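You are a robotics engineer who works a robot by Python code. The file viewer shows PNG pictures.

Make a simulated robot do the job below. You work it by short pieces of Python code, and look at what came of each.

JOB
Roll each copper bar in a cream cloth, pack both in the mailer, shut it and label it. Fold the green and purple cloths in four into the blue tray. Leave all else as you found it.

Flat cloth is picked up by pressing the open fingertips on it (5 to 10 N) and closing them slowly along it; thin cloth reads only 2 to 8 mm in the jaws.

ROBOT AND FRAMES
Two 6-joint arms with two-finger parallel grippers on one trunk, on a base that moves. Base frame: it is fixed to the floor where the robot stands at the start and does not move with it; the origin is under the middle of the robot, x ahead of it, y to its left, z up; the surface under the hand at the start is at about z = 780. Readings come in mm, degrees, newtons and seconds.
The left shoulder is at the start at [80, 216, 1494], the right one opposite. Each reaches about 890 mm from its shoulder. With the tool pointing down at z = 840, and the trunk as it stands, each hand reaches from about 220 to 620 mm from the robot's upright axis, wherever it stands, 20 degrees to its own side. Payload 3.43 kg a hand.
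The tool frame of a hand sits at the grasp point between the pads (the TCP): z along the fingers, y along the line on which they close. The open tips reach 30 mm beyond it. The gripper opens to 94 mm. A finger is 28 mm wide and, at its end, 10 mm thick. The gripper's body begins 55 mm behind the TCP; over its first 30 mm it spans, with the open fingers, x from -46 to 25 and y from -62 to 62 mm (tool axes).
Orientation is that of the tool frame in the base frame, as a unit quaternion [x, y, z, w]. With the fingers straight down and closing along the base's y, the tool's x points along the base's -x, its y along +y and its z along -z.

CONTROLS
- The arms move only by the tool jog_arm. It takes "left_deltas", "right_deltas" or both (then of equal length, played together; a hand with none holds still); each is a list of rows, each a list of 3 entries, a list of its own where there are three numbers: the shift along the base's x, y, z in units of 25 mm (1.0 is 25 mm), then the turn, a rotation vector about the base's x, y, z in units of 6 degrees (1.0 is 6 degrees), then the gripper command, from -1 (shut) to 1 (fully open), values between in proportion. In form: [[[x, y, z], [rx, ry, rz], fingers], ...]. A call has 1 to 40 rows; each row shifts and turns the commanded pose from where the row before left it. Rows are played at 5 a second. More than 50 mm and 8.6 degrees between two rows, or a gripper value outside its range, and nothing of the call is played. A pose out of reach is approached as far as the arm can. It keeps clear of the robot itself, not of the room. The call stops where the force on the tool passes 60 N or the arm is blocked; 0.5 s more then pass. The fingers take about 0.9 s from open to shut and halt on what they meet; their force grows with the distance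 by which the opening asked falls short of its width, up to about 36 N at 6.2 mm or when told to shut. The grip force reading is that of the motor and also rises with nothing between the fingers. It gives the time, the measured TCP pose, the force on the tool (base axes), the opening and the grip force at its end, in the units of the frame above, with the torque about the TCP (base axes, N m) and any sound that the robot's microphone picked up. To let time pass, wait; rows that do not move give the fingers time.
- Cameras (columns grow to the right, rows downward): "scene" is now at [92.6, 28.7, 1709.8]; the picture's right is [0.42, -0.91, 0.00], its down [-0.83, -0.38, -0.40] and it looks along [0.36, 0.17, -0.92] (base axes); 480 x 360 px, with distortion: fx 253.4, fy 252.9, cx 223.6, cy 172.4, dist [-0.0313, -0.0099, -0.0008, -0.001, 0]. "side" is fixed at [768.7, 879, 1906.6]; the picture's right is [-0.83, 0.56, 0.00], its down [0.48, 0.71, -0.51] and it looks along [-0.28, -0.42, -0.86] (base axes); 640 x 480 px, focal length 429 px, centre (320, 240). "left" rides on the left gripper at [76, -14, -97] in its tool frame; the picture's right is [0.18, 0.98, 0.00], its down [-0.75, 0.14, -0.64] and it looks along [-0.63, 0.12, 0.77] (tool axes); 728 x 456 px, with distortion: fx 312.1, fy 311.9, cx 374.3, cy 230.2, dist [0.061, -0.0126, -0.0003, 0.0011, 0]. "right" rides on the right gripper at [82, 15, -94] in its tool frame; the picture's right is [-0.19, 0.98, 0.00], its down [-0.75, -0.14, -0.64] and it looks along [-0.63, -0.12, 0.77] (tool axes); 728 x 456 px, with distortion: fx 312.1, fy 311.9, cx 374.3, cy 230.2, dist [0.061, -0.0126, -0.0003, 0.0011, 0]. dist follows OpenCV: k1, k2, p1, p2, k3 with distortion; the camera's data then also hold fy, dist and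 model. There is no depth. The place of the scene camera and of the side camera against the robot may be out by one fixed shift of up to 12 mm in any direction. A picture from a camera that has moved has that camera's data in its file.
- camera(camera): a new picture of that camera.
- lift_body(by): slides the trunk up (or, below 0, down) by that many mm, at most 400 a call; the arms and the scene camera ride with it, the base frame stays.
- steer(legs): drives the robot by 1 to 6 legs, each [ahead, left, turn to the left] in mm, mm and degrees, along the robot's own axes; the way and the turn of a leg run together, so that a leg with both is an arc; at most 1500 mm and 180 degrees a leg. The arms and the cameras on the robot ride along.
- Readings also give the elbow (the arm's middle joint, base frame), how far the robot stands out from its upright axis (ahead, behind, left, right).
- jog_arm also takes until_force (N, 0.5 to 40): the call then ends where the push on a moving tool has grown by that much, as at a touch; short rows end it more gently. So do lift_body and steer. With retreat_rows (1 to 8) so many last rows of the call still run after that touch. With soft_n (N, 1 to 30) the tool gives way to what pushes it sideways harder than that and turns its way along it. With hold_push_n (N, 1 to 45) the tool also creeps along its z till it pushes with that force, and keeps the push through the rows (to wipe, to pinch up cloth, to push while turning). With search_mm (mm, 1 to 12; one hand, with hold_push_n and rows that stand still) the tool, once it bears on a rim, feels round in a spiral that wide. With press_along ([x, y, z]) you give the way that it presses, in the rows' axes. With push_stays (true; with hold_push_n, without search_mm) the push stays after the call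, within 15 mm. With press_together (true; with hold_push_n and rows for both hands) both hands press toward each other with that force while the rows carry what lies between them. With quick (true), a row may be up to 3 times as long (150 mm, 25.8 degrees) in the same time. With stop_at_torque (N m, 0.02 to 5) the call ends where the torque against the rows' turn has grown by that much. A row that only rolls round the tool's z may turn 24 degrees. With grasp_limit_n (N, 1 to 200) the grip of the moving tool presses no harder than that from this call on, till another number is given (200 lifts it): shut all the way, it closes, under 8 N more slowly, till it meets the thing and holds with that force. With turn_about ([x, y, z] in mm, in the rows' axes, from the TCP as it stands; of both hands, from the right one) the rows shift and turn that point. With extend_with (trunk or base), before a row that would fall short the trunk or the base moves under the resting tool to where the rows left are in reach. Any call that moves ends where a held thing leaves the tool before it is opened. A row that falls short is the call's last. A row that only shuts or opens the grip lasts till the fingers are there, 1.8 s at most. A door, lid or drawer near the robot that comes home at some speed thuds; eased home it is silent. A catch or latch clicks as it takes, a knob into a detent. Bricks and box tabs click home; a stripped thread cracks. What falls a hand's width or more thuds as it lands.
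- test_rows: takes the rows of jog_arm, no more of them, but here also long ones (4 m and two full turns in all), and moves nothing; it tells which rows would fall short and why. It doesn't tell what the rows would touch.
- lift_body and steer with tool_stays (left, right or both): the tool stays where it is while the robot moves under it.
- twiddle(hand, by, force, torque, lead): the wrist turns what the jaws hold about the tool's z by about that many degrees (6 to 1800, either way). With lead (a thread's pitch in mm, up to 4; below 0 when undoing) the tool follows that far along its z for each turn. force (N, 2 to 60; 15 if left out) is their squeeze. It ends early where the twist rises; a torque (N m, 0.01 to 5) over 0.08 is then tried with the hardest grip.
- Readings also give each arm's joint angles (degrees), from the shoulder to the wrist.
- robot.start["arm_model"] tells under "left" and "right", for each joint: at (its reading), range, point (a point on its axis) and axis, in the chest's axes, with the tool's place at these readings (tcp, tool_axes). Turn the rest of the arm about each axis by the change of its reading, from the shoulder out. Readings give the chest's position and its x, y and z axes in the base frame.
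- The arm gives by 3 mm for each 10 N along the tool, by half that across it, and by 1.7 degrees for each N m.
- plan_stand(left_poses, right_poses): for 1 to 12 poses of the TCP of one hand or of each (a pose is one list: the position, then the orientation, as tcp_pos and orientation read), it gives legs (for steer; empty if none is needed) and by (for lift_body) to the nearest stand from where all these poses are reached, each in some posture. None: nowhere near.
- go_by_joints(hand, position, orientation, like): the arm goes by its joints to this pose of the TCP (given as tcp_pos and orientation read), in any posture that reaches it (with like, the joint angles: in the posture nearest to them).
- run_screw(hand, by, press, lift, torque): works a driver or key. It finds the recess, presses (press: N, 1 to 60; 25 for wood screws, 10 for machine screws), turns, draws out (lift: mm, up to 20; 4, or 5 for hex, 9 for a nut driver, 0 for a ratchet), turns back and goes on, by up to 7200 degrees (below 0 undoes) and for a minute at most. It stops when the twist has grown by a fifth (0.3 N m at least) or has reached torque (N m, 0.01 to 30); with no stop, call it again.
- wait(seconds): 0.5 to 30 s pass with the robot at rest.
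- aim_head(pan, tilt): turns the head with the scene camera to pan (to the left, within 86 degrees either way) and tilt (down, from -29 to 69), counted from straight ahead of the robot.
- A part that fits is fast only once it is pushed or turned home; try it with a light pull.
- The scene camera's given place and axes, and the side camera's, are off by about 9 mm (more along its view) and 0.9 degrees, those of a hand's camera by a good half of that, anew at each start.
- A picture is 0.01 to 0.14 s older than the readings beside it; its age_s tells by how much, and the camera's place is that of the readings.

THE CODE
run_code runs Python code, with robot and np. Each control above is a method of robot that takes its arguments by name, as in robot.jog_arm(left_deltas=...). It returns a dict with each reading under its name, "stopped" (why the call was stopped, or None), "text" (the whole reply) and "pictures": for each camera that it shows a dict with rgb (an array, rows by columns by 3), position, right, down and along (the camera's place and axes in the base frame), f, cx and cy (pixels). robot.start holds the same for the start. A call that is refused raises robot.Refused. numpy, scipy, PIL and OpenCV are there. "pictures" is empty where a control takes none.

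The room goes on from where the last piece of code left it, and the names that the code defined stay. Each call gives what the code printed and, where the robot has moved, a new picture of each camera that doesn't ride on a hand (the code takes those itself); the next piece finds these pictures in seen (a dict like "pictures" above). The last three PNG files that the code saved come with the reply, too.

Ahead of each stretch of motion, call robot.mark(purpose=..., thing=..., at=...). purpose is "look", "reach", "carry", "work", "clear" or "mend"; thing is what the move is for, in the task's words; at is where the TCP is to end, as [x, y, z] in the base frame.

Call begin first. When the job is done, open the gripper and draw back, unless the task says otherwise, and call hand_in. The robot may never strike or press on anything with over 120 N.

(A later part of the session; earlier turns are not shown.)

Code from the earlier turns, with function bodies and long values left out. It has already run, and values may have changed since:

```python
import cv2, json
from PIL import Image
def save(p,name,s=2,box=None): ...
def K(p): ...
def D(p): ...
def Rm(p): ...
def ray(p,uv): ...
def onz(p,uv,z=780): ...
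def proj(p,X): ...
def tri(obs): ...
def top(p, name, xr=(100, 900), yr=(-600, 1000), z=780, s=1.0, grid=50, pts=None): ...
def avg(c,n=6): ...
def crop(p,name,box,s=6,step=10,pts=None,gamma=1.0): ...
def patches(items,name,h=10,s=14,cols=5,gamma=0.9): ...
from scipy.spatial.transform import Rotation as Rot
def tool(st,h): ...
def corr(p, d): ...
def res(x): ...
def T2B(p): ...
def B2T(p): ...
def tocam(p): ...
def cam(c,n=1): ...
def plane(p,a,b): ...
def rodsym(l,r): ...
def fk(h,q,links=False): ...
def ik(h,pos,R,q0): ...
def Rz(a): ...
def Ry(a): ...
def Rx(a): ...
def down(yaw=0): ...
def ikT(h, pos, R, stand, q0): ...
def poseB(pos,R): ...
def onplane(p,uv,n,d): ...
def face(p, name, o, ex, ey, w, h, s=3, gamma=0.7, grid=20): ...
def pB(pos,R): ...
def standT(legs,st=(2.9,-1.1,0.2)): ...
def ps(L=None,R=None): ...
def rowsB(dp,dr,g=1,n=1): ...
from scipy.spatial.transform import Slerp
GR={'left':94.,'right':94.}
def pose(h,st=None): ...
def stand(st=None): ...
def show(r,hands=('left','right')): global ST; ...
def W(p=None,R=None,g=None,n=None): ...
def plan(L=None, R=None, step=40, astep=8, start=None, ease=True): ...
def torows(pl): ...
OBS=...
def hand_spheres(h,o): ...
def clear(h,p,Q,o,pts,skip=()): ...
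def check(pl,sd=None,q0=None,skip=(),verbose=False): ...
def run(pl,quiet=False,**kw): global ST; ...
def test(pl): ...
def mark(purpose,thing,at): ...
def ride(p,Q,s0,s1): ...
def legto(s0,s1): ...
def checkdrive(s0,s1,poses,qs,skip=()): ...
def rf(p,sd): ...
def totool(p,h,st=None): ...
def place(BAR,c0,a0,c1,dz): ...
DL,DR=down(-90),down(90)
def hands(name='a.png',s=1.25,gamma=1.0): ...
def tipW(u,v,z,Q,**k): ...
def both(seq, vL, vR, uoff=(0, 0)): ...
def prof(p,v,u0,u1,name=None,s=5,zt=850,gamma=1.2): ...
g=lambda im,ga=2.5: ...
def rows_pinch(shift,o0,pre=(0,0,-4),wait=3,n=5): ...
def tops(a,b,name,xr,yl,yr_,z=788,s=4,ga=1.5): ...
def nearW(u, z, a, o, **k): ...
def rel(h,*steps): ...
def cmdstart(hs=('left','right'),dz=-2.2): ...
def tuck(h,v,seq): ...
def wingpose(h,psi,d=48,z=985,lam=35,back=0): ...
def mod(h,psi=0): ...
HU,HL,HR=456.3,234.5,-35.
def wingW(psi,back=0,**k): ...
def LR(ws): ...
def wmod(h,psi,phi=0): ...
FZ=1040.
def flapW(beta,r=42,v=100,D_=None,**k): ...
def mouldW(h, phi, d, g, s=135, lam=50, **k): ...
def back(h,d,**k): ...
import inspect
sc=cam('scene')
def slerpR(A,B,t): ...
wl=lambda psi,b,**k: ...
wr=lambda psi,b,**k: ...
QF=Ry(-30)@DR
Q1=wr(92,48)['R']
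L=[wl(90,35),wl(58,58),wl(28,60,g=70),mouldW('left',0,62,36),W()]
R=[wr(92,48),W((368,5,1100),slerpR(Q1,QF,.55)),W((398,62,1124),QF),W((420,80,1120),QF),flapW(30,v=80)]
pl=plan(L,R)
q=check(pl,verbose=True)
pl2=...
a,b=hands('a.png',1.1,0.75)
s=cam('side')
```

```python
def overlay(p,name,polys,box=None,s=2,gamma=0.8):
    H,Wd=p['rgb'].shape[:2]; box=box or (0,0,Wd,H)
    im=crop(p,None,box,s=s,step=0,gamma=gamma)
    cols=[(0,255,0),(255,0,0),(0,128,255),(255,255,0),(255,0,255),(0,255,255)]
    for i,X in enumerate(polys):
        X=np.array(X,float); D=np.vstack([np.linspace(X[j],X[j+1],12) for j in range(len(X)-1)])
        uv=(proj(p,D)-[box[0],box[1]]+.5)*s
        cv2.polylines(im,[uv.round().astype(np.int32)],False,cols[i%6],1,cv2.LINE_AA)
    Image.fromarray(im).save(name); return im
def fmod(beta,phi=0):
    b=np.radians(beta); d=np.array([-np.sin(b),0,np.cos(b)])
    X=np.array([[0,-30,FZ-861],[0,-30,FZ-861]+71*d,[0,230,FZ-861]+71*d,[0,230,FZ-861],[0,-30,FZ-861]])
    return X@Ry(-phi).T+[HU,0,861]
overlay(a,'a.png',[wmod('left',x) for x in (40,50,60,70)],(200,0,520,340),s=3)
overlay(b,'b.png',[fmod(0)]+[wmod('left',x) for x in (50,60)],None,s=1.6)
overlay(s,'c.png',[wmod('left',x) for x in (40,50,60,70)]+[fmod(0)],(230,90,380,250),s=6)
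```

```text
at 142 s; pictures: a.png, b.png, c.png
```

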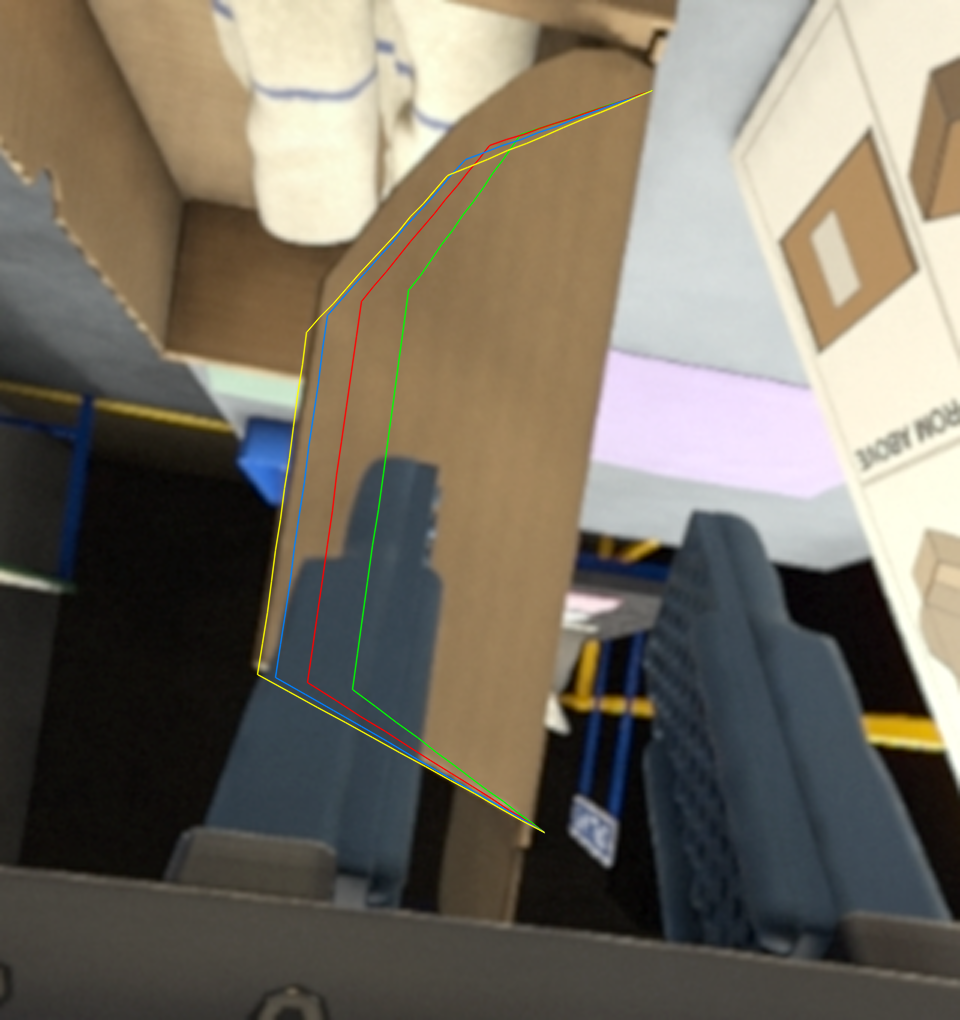

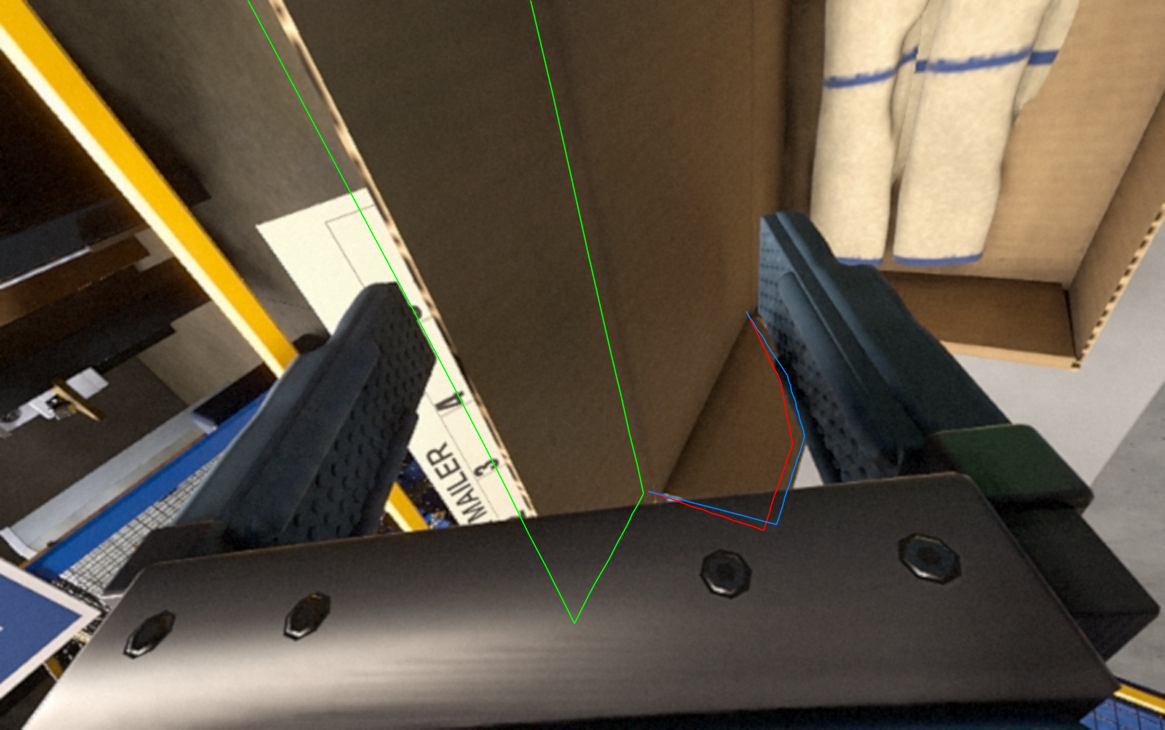

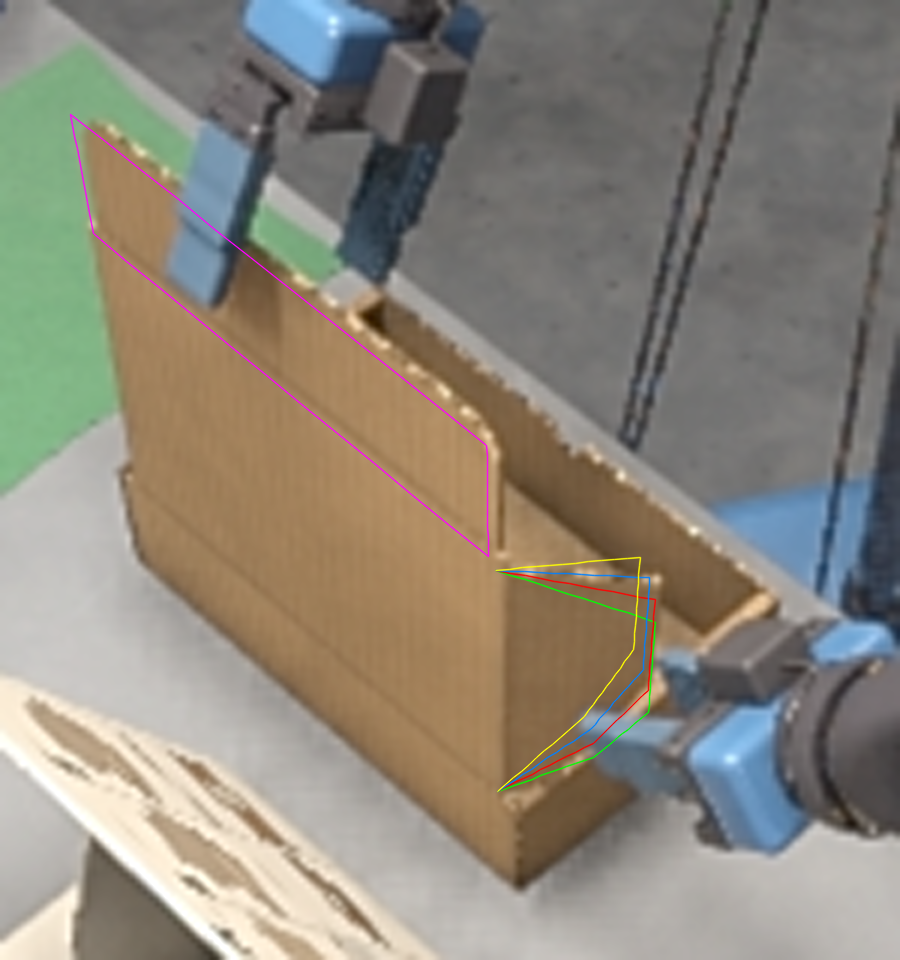

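```python
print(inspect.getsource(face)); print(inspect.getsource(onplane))
pts=np.array([(660,82),(630,58),(590,48),(550,58),(500,88),(450,128),(400,178),(350,238),(322,285),(254,665),(380,748),(530,828)])/3+[200,0]-.5
for psi,phi in ((55,1.7),(60,1.7)):
    A=Ry(-phi); w=A@np.array([-np.sin(np.radians(psi)),np.cos(np.radians(psi)),0]); up=A@[0,0,1.]; o=np.array([HU,HL,861]); n=np.cross(w,up)
    out=[]
    for uv in pts:
        X=onplane(a,uv,o,n); X=np.array(X).ravel(); out.append((round((X-o)@w),round((X-o)@up)))
    print(psi,out)
# lid tilt from the right camera: flap's top edge and crease
for uv in [(275,0),(400,235),(535,510)]:
    print('top',onz(b,np.array(uv)/1.6-.5,1111))
for uv in [(555,30),(600,240),(645,440)]:
    print('crease',onz(b,np.array(uv)/1.6-.5,1040))
```

```text
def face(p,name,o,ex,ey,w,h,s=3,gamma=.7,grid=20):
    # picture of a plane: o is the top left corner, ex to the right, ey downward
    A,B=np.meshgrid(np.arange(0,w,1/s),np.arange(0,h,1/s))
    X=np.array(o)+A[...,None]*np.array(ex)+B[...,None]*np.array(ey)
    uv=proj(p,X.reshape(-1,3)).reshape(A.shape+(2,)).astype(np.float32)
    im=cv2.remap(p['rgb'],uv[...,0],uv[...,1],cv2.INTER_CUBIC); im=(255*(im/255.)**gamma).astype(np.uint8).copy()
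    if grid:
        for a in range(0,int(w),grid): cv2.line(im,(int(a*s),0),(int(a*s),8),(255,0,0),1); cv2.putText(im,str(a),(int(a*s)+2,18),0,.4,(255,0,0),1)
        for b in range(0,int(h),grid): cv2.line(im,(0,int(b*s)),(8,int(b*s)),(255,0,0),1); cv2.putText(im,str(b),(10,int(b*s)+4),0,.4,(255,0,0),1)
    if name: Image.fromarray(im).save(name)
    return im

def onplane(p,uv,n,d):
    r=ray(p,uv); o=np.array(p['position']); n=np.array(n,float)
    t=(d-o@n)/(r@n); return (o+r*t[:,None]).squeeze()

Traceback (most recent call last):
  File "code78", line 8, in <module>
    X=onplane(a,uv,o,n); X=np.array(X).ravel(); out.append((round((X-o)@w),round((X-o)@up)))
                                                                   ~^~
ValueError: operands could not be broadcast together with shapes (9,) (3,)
at 142 s; pictures: none, as the robot has not moved
```

```python
for psi,phi in ((55,1.7),(60,1.7)):
    A=Ry(-phi); w=A@np.array([-np.sin(np.radians(psi)),np.cos(np.radians(psi)),0]); up=A@[0,0,1.]; o=np.array([HU,HL,861]); n=np.cross(w,up)
    X=onplane(a,pts,n,o@n); print(psi,np.c_[(X-o)@w,(X-o)@up].round(0).tolist())
for uv in [(275,0),(400,235),(535,510)]:
    print('top',onz(b,np.array(uv)/1.6-.5,1111))
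for uv in [(555,30),(600,240),(645,440)]:
    print('crease',onz(b,np.array(uv)/1.6-.5,1040))
```

```text
55 [[-2.0, -0.0], [8.0, 1.0], [20.0, 5.0], [30.0, 13.0], [41.0, 25.0], [50.0, 39.0], [59.0, 53.0], [67.0, 68.0], [71.0, 78.0], [71.0, 147.0], [42.0, 159.0], [-2.0, 174.0]]
60 [[-2.0, 0.0], [8.0, -0.0], [18.0, 4.0], [28.0, 11.0], [38.0, 23.0], [48.0, 36.0], [57.0, 50.0], [65.0, 65.0], [68.0, 75.0], [69.0, 147.0], [40.0, 160.0], [-2.0, 174.0]]
top [ 449.69    8.9  1111.  ]
top [ 447.77   45.85 1111.  ]
top [ 446.84  140.08 1111.  ]
crease [ 450.82   25.87 1040.  ]
crease [ 450.24   84.01 1040.  ]
crease [ 448.43  184.71 1040.  ]
at 142 s; pictures: none, as the robot has not moved
```

```python
def flapW(beta,r=42,v=80,du=-4,**k):
    Q=Ry(-beta)@DR; tip=np.array([HU+du-r*np.sin(np.radians(beta)),v,FZ+r*np.cos(np.radians(beta))])
    return W(tip-30*Q[:,2],Q,**k)
R=[flapW(33,g=50,n=1.6),flapW(38,g=6,n=2.2),flapW(44,n=1.5)]+[flapW(b) for b in (55,66,77,88,98,108,118)]
pl=plan(None,R,astep=7); q=check(pl,skip=('lid',)); test(pl)
mark('work','mailer',R[-1]['p'])
r=run(pl)
a,b=hands('a.png',1.1,0.75)
s=cam('side'); overlay(s,'b.png',[fmod(112,1)],(200,80,400,260),s=5)
```

```text
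rows 18 clear {'left': (27, 'wings', 'finger', 0), 'right': (36, 'boxF', 'hand', 18)} ik err {'left': 0, 'right': 0} jump {'left': 0, 'right': 13} hands apart (191, 18) q end {'right': [-49.0, 0.0, 0.0, 50.0, -138.0, -81.0, 54.0]}
every row is in reach
t=143.4 stopped=stopped in row 8 (right hand): the held thing left the tool; the commanded pose is now the measured one stand=[ -42.7  101.5   -0.5 1503.1]
 right: p=[ 402.    80.4 1098.1] z=[ 0.7   0.01 -0.71] x=[ 0.   -1.   -0.01] F=[ 2.  -1.8  4.9] T=[ 0.07 -0.11  0.05] open=7.3 grip=2.5
 right joints allow a turn about the tool's z of: [220.0, -120.0]
 stopped in row 8 (right hand): the held thing left the tool; the commanded pose is now the measured one
at 144 s; pictures: scene, side, a.png, b.png
```

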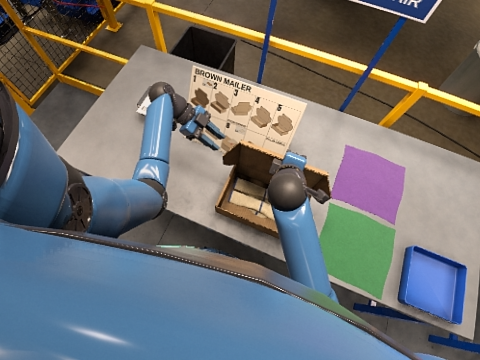

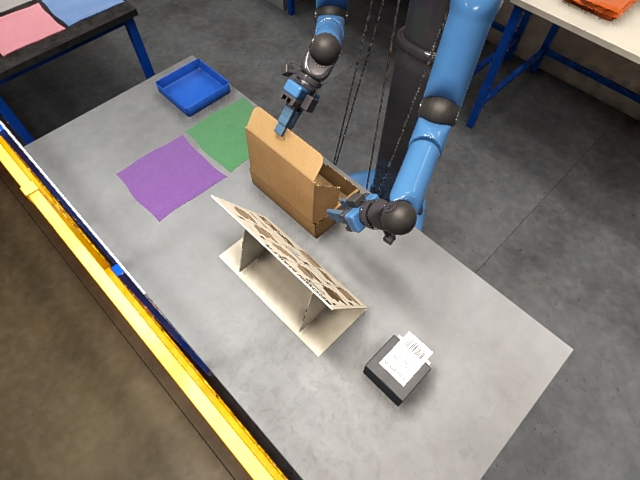

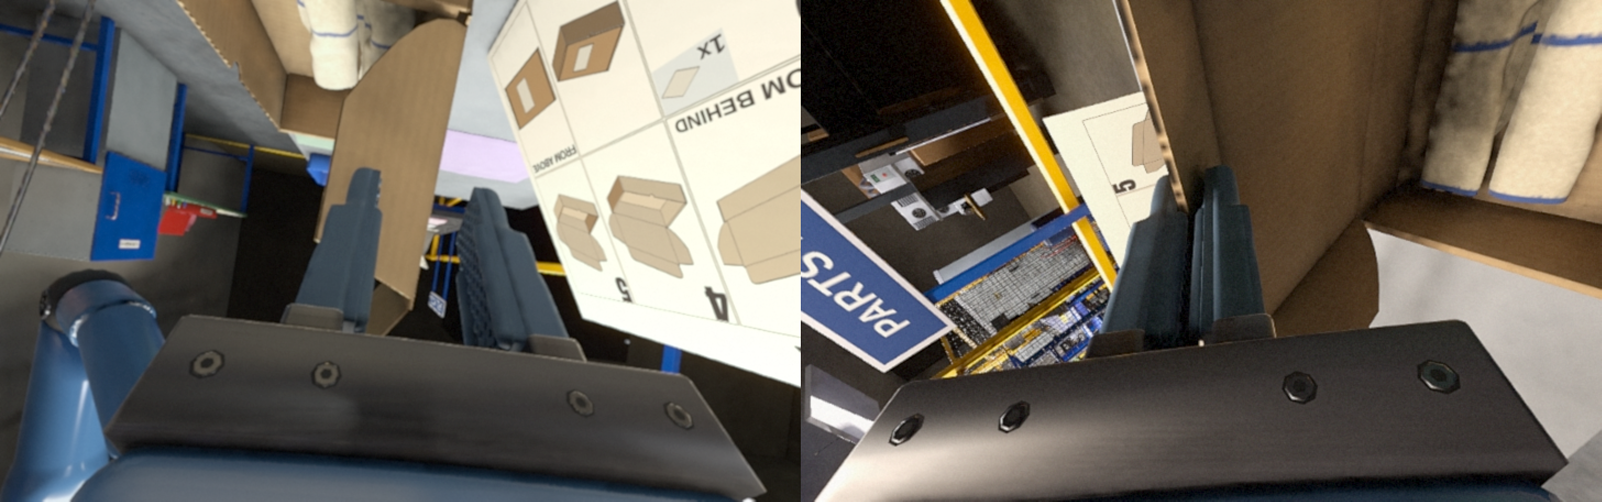

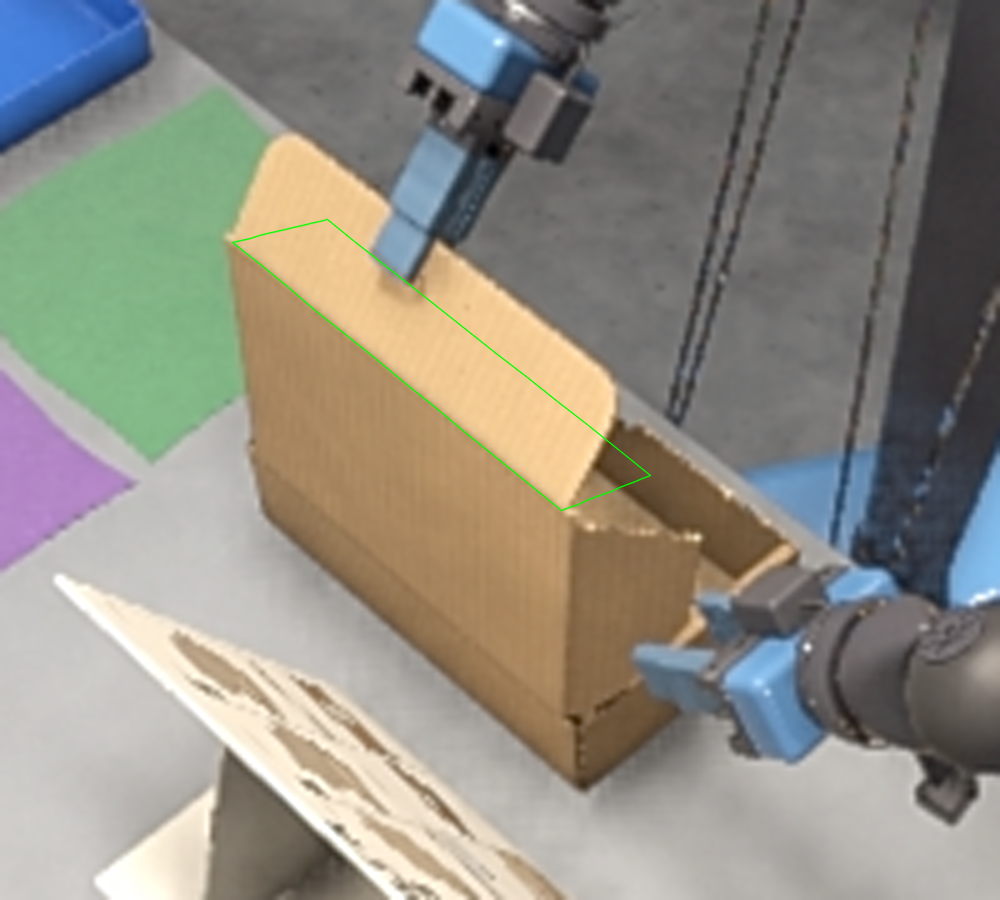

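```python
print(GR)
R=[flapW(b) for b in (55,66,77,88,98,108,118)]
pl=plan(None,R,astep=7); q=check(pl,skip=('lid',))
r=run(pl)
a,b=hands('a.png',1.1,0.75)
s=cam('side'); overlay(s,'b.png',[fmod(110,1)],(200,80,400,260),s=5)
```

```text
{'left': 36.0, 'right': 7.3}
rows 13 clear {'left': (27, 'wings', 'finger', 0), 'right': (36, 'boxF', 'hand', 13)} ik err {'left': 0, 'right': 0} jump {'left': 0, 'right': 12} hands apart (191, 13) q end {'right': [-49.0, 0.0, 0.0, 50.0, -138.0, -81.0, 54.0]}
t=146.6 stopped=None stand=[ -43.   101.1   -0.5 1503.1]
 right: p=[ 388.6   80.3 1005.4] z=[ 0.88 -0.    0.47] x=[-0. -1.  0.] F=[ 2.7 -0.2  2.8] T=[ 0.2  -0.1   0.08] open=7.1 grip=1.3
 right joints allow a turn about the tool's z of: [110.0, -220.0]
at 147 s; pictures: scene, side, a.png, b.png
```

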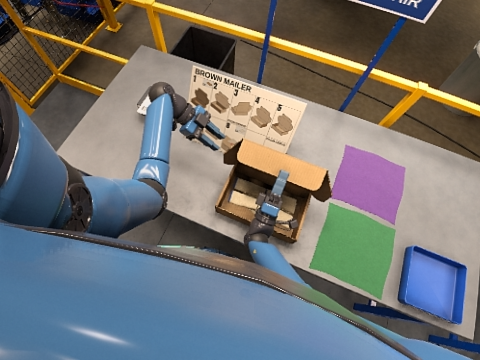

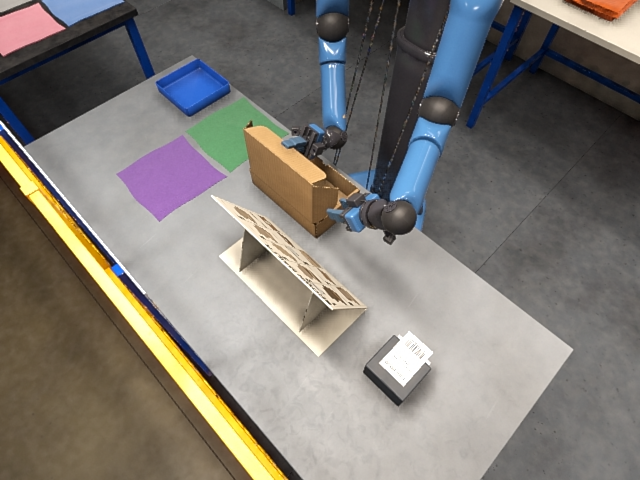

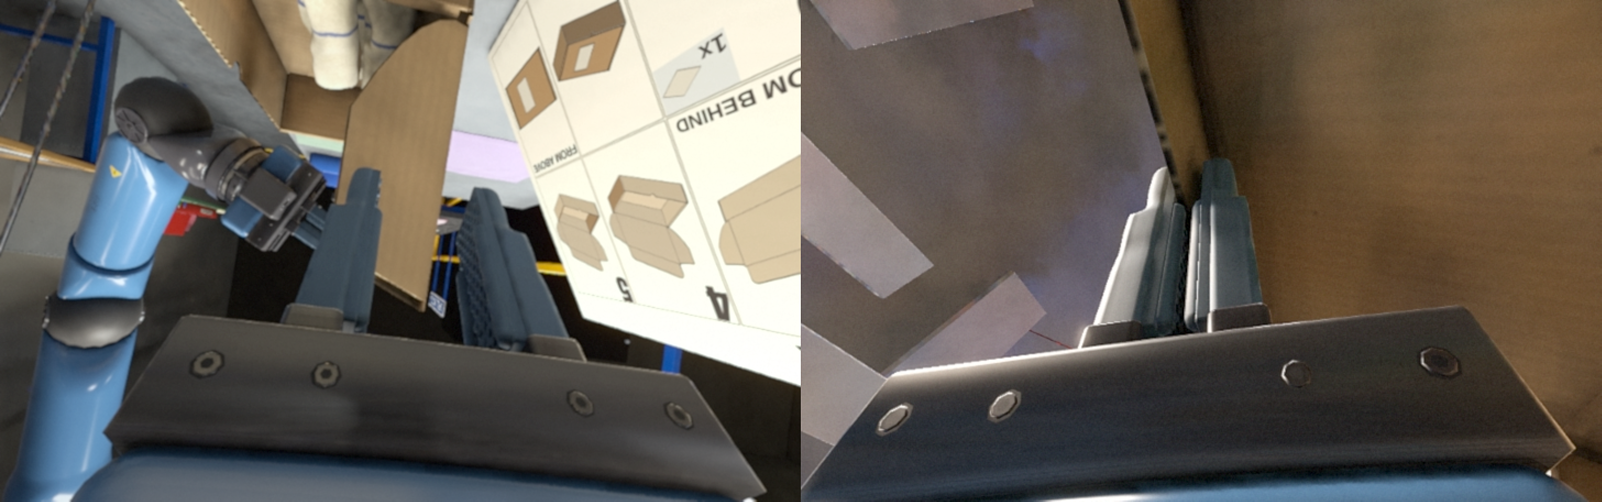

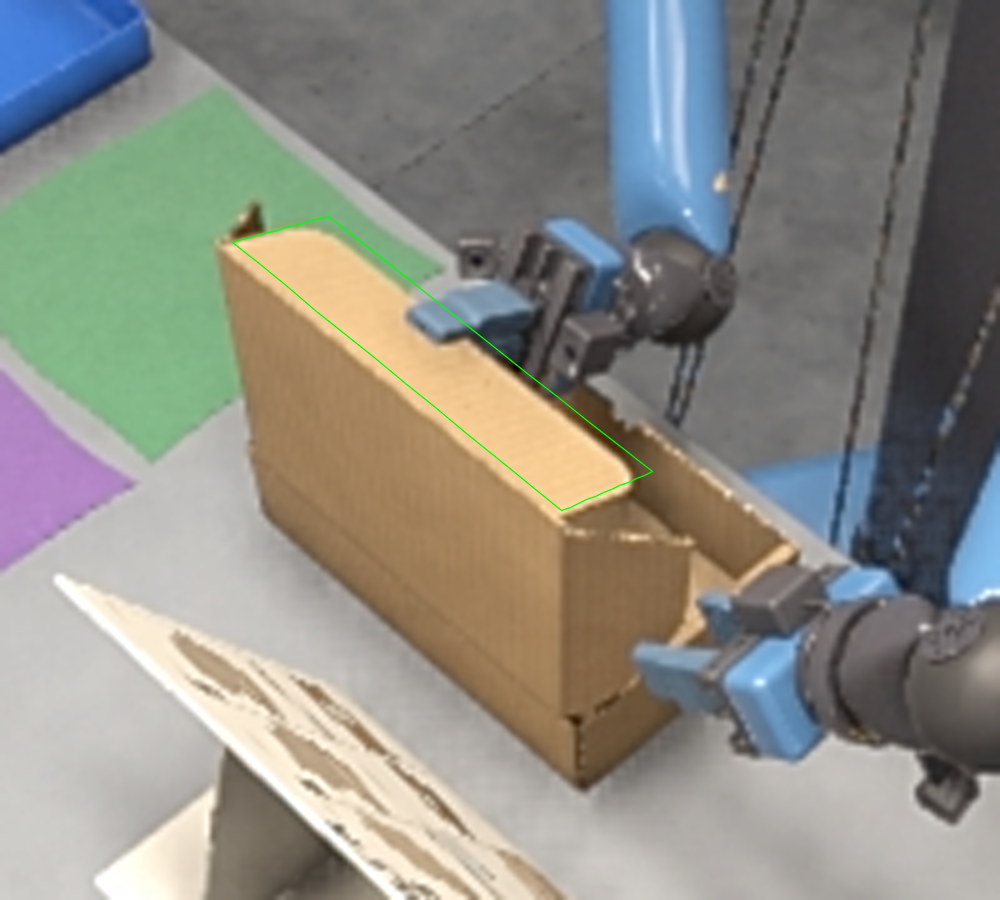

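```python
OBS['lid']=((450,-36,858),(461,235,1043)); OBS['wings']=((396,234,870),(458,276,1030)); OBS['wingR']=((396,-76,870),(458,-34,1030))
OBS['flap']=((386,-31,1040),(458,231,1078))
M=mouldW('right',0,62,36); Qa=Ry(-72)@DR
R=[flapW(104,r=48,g=26),flapW(82,r=72,v=66,g=36),W((330,10,1076),slerpR(Qa,M['R'],.12)),W((345,-75,1058),slerpR(Qa,M['R'],.45)),W((398,-128,1028),slerpR(Qa,M['R'],.8)),M]
pl=plan(None,R); q=check(pl,verbose=True); test(pl)
```

```text
0 right [ 389.   80. 1005.] [ -49.    1.    0.   49. -138.  -82.   54.] 0.0 (10, 'flap', 'finger')
1 right [ 386.   80. 1009.] [ -50.   -3.    0.   57. -134.  -77.   50.] 0.0 (6, 'flap', 'finger')
2 right [ 380.   80. 1017.] [ -53.   -8.    0.   70. -125.  -68.   41.] 0.0 (-5, 'flap', 'finger')
3 right [ 372.   79. 1027.] [ -56.  -13.    0.   82. -114.  -62.   30.] 0.0 (-5, 'flap', 'finger')
4 right [ 363.   75. 1039.] [ -58.  -17.    0.   93. -102.  -59.   18.] 0.0 (-5, 'flap', 'finger')
5 right [ 354.   69. 1050.] [-58. -20.   0. 102. -89. -58.   6.] 0.0 (0, 'flap', 'finger')
6 right [ 345.   57. 1061.] [-57. -24.   0. 111. -77. -56.  -4.] 0.0 (6, 'flap', 'finger')
7 right [ 335.   34. 1071.] [-53. -29.   0. 121. -64. -52. -14.] 0.0 (16, 'flap', 'finger')
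8 right [ 330.    9. 1076.] [-43. -33.   0. 127. -47. -47. -29.] 0.0 (19, 'flap', 'finger')
9 right [ 332.  -15. 1074.] [-28. -35.   0. 131. -21. -40. -53.] 0.0 (15, 'flap', 'finger')
10 right [ 335.  -39. 1069.] [-11. -34.   0. 132.   9. -44. -83.] 0.0 (13, 'flap', 'finger')
11 right [ 341.  -61. 1062.] [   4.  -31.    0.  131.   26.  -57. -100.] 0.0 (16, 'flap', 'finger')
12 right [ 347.  -80. 1056.] [  13.  -26.    0.  129.   34.  -71. -106.] 0.0 (20, 'wingR', 'finger')
13 right [ 357.  -97. 1050.] [  19.  -20.    0.  125.   38.  -83. -107.] 0.0 (15, 'wingR', 'finger')
14 right [ 370. -113. 1043.] [  23.  -13.    0.  118.   41.  -92. -107.] 0.0 (16, 'wingR', 'finger')
15 right [ 386. -125. 1034.] [  24.   -6.    0.  111.   44.  -99. -106.] 0.0 (24, 'wingR', 'finger')
16 right [ 402. -128. 1026.] [  24.    0.    0.  102.   45. -104. -104.] 0.0 (24, 'wingR', 'finger')
17 right [ 420. -129. 1016.] [  23.    6.    0.   92.   47. -107. -103.] 0.0 (22, 'wingR', 'finger')
18 right [ 435. -129. 1008.] [  23.   12.    0.   83.   48. -108. -103.] 0.0 (23, 'wingR', 'finger')
19 right [ 441. -129. 1005.] [  22.   14.    0.   79.   48. -109. -103.] 0.0 (23, 'wingR', 'finger')
rows 19 clear {'left': (23, 'wings', 'finger', 0), 'right': (-5, 'flap', 'finger', 2)} ik err {'left': 0, 'right': 0} jump {'left': 0, 'right': 30} hands apart (190, 0) q end {'right': [22.0, 14.0, 0.0, 79.0, 48.0, -109.0, -103.0]}
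every row is in reach
at 147 s; pictures: scene, side
```

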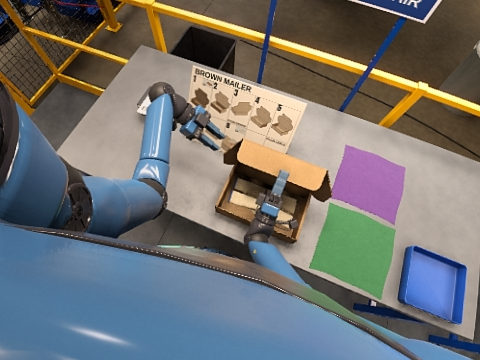

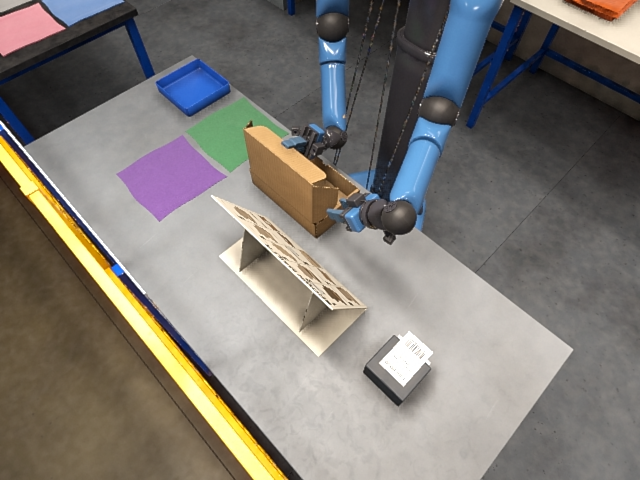

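```python
R=[flapW(104,r=48,g=26),flapW(82,r=72,v=66,g=36),W((334,14,1080),slerpR(Qa,M['R'],.24),n=3.5),W((350,-75,1060),slerpR(Qa,M['R'],.52),n=4.5),W((398,-128,1028),slerpR(Qa,M['R'],.83)),M]
pl=plan(None,R); q=check(pl)
mark('reach','mailer',M['p'])
r=run(pl)
a,b=hands('a.png',1.1,0.75)
s=cam('side'); overlay(s,'b.png',[fmod(x,2) for x in (50,60,70)],(200,80,400,260),s=5)
overlay(b,'c.png',[wmod('right',x,2) for x in (50,60)]+[fmod(60,2)],(150,0,550,340),s=3)
```

```text
rows 20 clear {'left': (23, 'wings', 'finger', 0), 'right': (-5, 'flap', 'finger', 2)} ik err {'left': 0, 'right': 0} jump {'left': 0, 'right': 20} hands apart (190, 0) q end {'right': [22.0, 14.0, 0.0, 79.0, 48.0, -109.0, -103.0]}
t=151.1 stopped=None stand=[ -42.7  101.    -0.5 1503.1]
 right: p=[ 441.3 -129.3 1003.3] z=[-0.01  0.77 -0.64] x=[-0.   -0.64 -0.77] F=[ 2.7  2.8 -0.1] T=[-0.37  0.34  0.31] open=35.6 grip=0.0
 right joints allow a turn about the tool's z of: [270.0, -60.0]
at 151 s; pictures: scene, side, a.png, b.png, c.png
```

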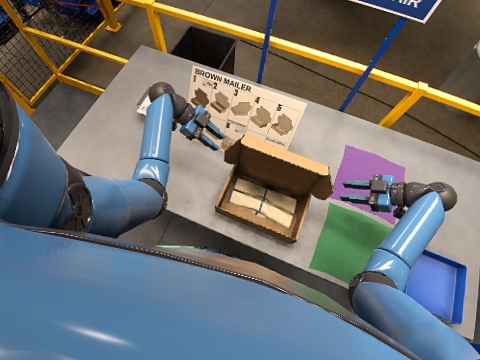

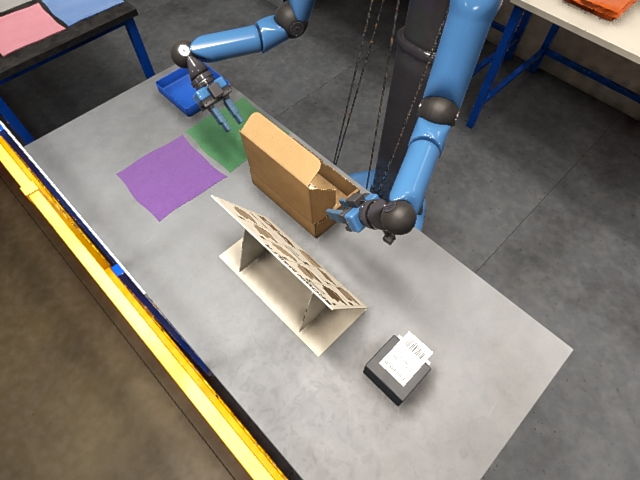

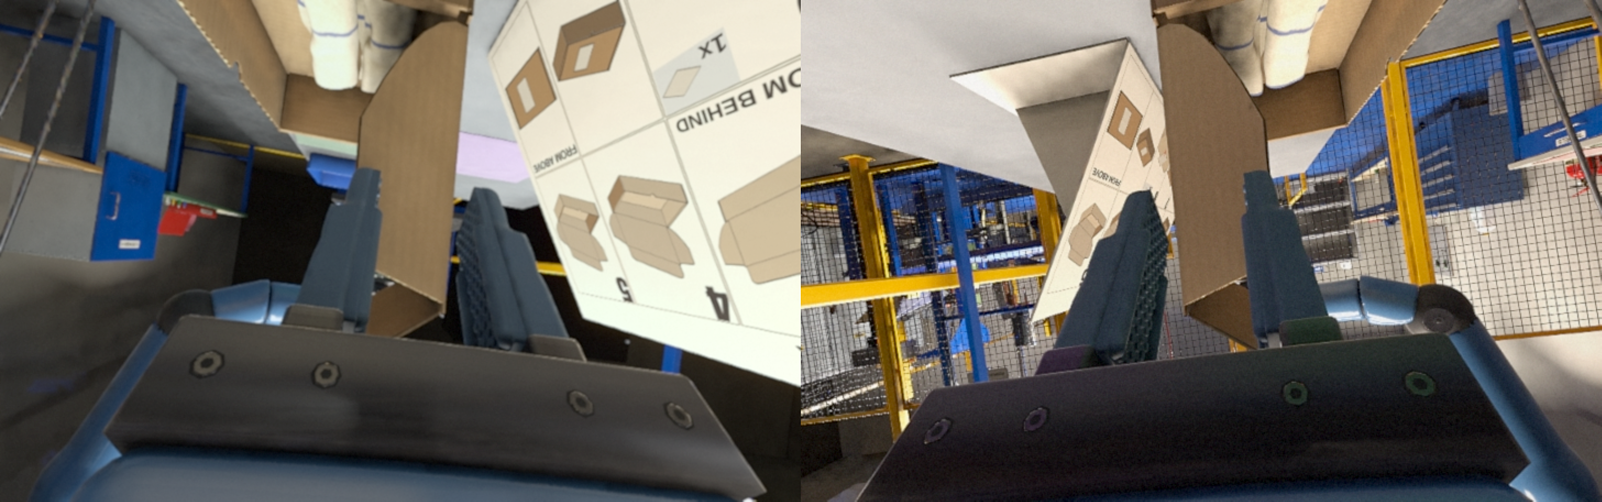

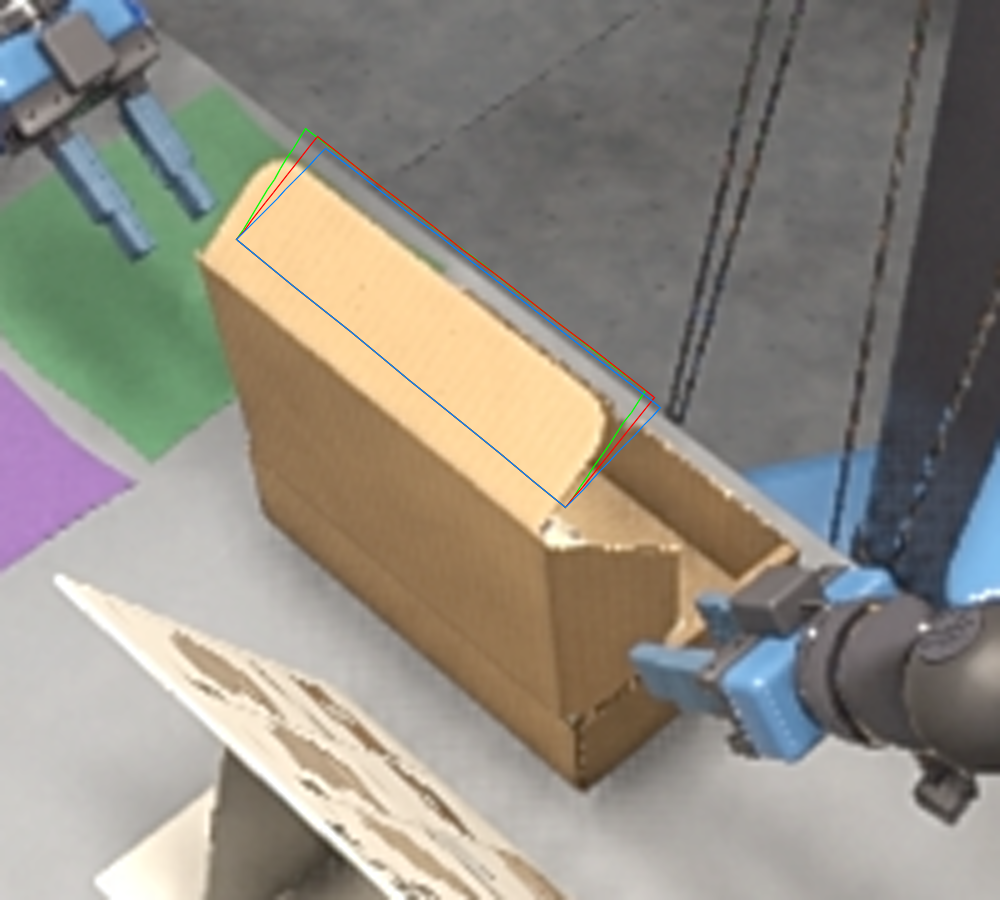

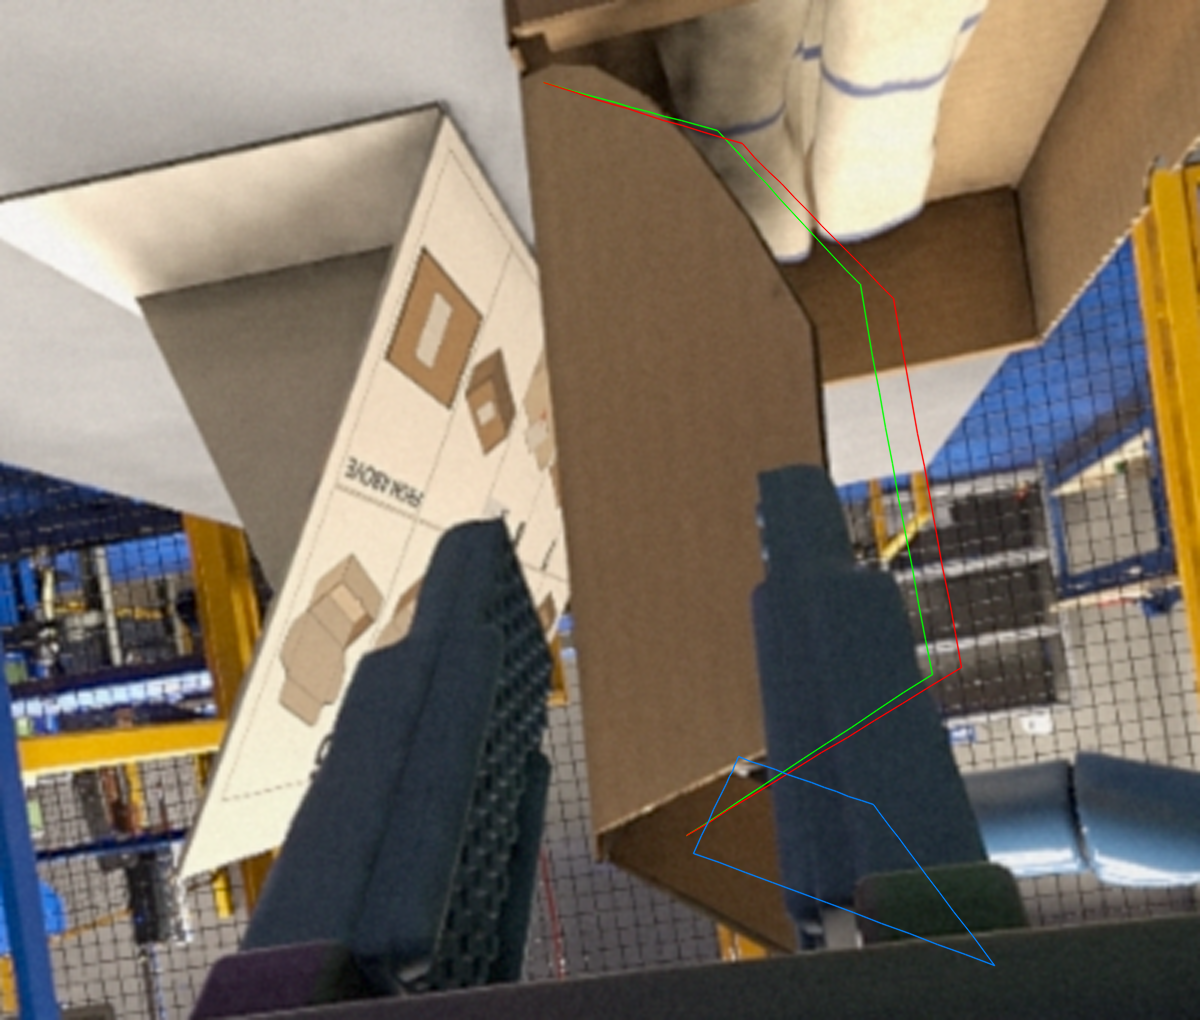

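```python
for nm,p,uvs,v0 in (('L',a,np.array([(467,30),(459,150),(452,230),(445,302)])/1.1-.5,HL+1.5),('R',b,np.array([(523,80),(545,330),(575,620),(597,832)])/3+[150,0]-.5,HR-1.5)):
    print(nm,onplane(p,uvs,[0,1,0],v0).round(1).tolist())
crop(a,'a.png',(300,0,480,330),s=4,step=20,gamma=.75); crop(b,'b.png',(280,0,460,330),s=4,step=20,gamma=.75)
```

```text
L [[460.8, 236.0, 862.2], [466.9, 236.0, 935.0], [469.9, 236.0, 985.2], [472.0, 236.0, 1030.7]]
R [[460.3, -36.5, 863.6], [464.2, -36.5, 917.6], [467.7, -36.5, 982.8], [470.2, -36.5, 1031.2]]
at 151 s; pictures: a.png, b.png
```

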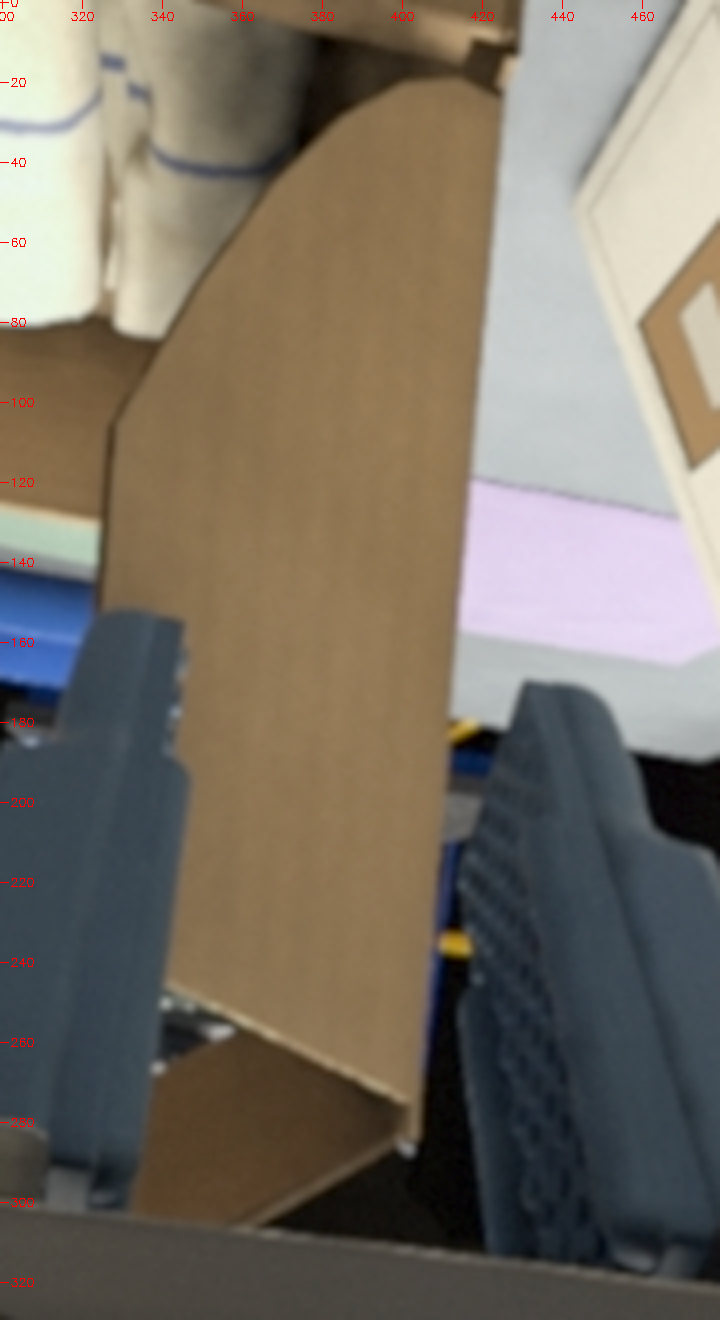

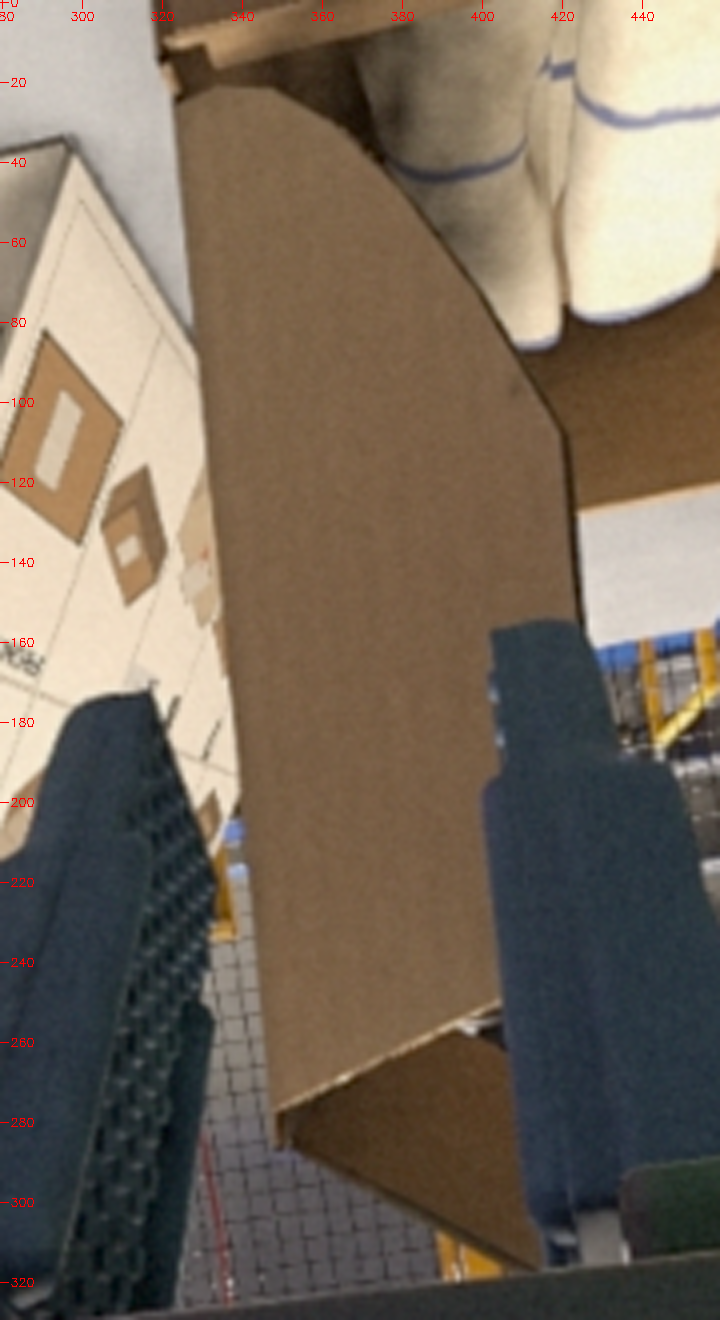

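```python
def mseq(h): return [mouldW(h,-6.5,30,36,s=142),mouldW(h,-6,4,40,s=143,n=2),mouldW(h,-4,-14,47,s=143,n=2)]+[mouldW(h,p,-14,47,s=143) for p in (6,17,28,39,50,60)]
L,R=mseq('left'),mseq('right')
pl=plan(L,R,astep=6.5); q=check(pl,skip=('lid','wings','wingR','flap'),verbose=True); test(pl)
```

```text
0 left [ 440.  329. 1004.] [  23.   13.    0.   80.   48. -109. -103.] 0.0 (121, 'card6', 'hand')
0 right [ 441. -129. 1003.] [  22.   14.    0.   78.   48. -109. -104.] 0.0 (131, 'boxR', 'finger')
1 left [ 451.  313. 1009.] [  21.   14.    0.   78.   49. -109.  -99.] 0.0 (112, 'card6', 'hand')
1 right [ 451. -113. 1008.] [  20.   15.    0.   77.   48. -109.  -99.] 0.0 (129, 'boxR', 'finger')
2 left [ 458.  290. 1013.] [  17.   16.    0.   77.   49. -109.  -94.] 0.0 (104, 'card7', 'hand')
2 right [ 458.  -90. 1013.] [  16.   16.    0.   76.   49. -109.  -94.] 0.0 (126, 'boxR', 'finger')
3 left [ 456.  277. 1013.] [  16.   15.    0.   79.   49. -108.  -93.] 0.0 (106, 'card7', 'hand')
3 right [ 456.  -78. 1013.] [  15.   15.    0.   78.   49. -108.  -93.] 0.0 (124, 'boxR', 'finger')
4 left [ 454.  267. 1014.] [  15.   14.    0.   80.   49. -107.  -92.] 0.0 (109, 'card7', 'hand')
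4 right [ 454.  -68. 1014.] [  14.   14.    0.   79.   49. -107.  -92.] 0.0 (124, 'boxR', 'finger')
5 left [ 450.  256. 1014.] [  13.   12.    0.   82.   50. -106.  -91.] 0.0 (113, 'card7', 'hand')
5 right [ 450.  -57. 1014.] [  13.   13.    0.   81.   50. -106.  -92.] 0.0 (124, 'boxR', 'finger')
6 left [ 444.  252. 1014.] [  13.   10.    0.   85.   50. -105.  -92.] 0.0 (120, 'card6', 'hand')
6 right [ 444.  -53. 1014.] [  12.   11.    0.   84.   50. -105.  -93.] 0.0 (124, 'boxR', 'finger')
7 left [ 427.  252. 1011.] [  14.    5.    0.   91.   50. -102.  -97.] 0.0 (120, 'boxL', 'finger')
7 right [ 427.  -53. 1011.] [  13.    6.    0.   90.   50. -102.  -97.] 0.0 (120, 'boxR', 'finger')
8 left [ 410.  252. 1007.] [  16.    1.    0.   95.   51.  -99. -103.] 0.0 (113, 'boxL', 'finger')
8 right [ 410.  -53. 1007.] [  15.    1.    0.   94.   51.  -99. -103.] 0.0 (113, 'boxR', 'finger')
9 left [ 394.  252. 1001.] [  17.   -4.    0.   98.   52.  -95. -109.] 0.0 (105, 'boxL', 'finger')
9 right [ 394.  -53. 1001.] [  16.   -3.    0.   98.   52.  -95. -109.] 0.0 (105, 'boxR', 'finger')
10 left [379. 252. 993.] [  18.   -8.    0.  100.   54.  -92. -116.] 0.0 (95, 'boxL', 'finger')
10 right [379. -53. 993.] [  17.   -7.    0.  100.   54.  -92. -116.] 0.0 (95, 'boxR', 'finger')
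11 left [366. 252. 984.] [  20.  -12.    0.  101.   56.  -88. -125.] 0.0 (84, 'boxL', 'finger')
11 right [366. -53. 984.] [  19.  -11.    0.  100.   56.  -88. -125.] 0.0 (84, 'boxR', 'finger')
12 left [353. 252. 974.] [  22.  -15.    0.  100.   58.  -84. -134.] 0.0 (72, 'boxL', 'finger')
12 right [353. -53. 974.] [  21.  -14.    0.  100.   58.  -84. -134.] 0.0 (72, 'boxR', 'finger')
13 left [341. 252. 962.] [  24.  -17.    0.   99.   62.  -81. -144.] 0.0 (60, 'boxL', 'finger')
13 right [341. -53. 962.] [  23.  -17.    0.   98.   62.  -81. -144.] 0.0 (60, 'boxR', 'finger')
14 left [331. 252. 949.] [  26.  -19.    0.   95.   66.  -79. -154.] 0.0 (46, 'boxL', 'finger')
14 right [331. -53. 949.] [  25.  -19.    0.   95.   66.  -79. -154.] 0.0 (46, 'boxR', 'finger')
15 left [322. 252. 935.] [  28.  -20.    0.   91.   70.  -78. -166.] 0.0 (32, 'boxL', 'finger')
15 right [322. -53. 935.] [  27.  -19.    0.   91.   70.  -77. -165.] 0.0 (32, 'boxR', 'finger')
16 left [317. 252. 923.] [  29.  -20.    0.   88.   73.  -77. -172.] 5.4 (21, 'boxL', 'finger')
16 right [317. -53. 923.] [  28.  -20.    0.   88.   73.  -77. -172.] 4.8 (21, 'boxR', 'finger')
17 left [315. 252. 919.] [  29.  -20.    0.   88.   73.  -76. -172.] 13.3 (17, 'boxL', 'finger')
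17 right [315. -53. 919.] [  28.  -20.    0.   88.   73.  -76. -172.] 12.7 (17, 'boxR', 'finger')
rows 17 clear {'left': (17, 'boxL', 'finger', 17), 'right': (17, 'boxR', 'finger', 17)} ik err {'left': 13.3, 'right': 12.7} jump {'left': 11, 'right': 11} hands apart (242, 17) q end {'left': [29.0, -20.0, 0.0, 88.0, 73.0, -76.0, -172.0], 'right': [28.0, -20.0, 0.0, 88.0, 73.0, -76.0, -172.0]}
left hand would fall short: row 15, 16, 17 (row 15: the arm would meet the robot's body; short by 7.0 mm and 3.0 degrees; the last pose is in reach with the trunk moved by -750.0 mm; with extend_with the robot looks for a place from which the rows are in reach)
right hand would fall short: row 16, 17 (row 16: the arm would meet the robot's body; short by 9.0 mm and 3.0 degrees; the last pose is in reach with the trunk moved by -750.0 mm; with extend_with the robot looks for a place from which the rows are in reach)
at 151 s; pictures: scene, side
```

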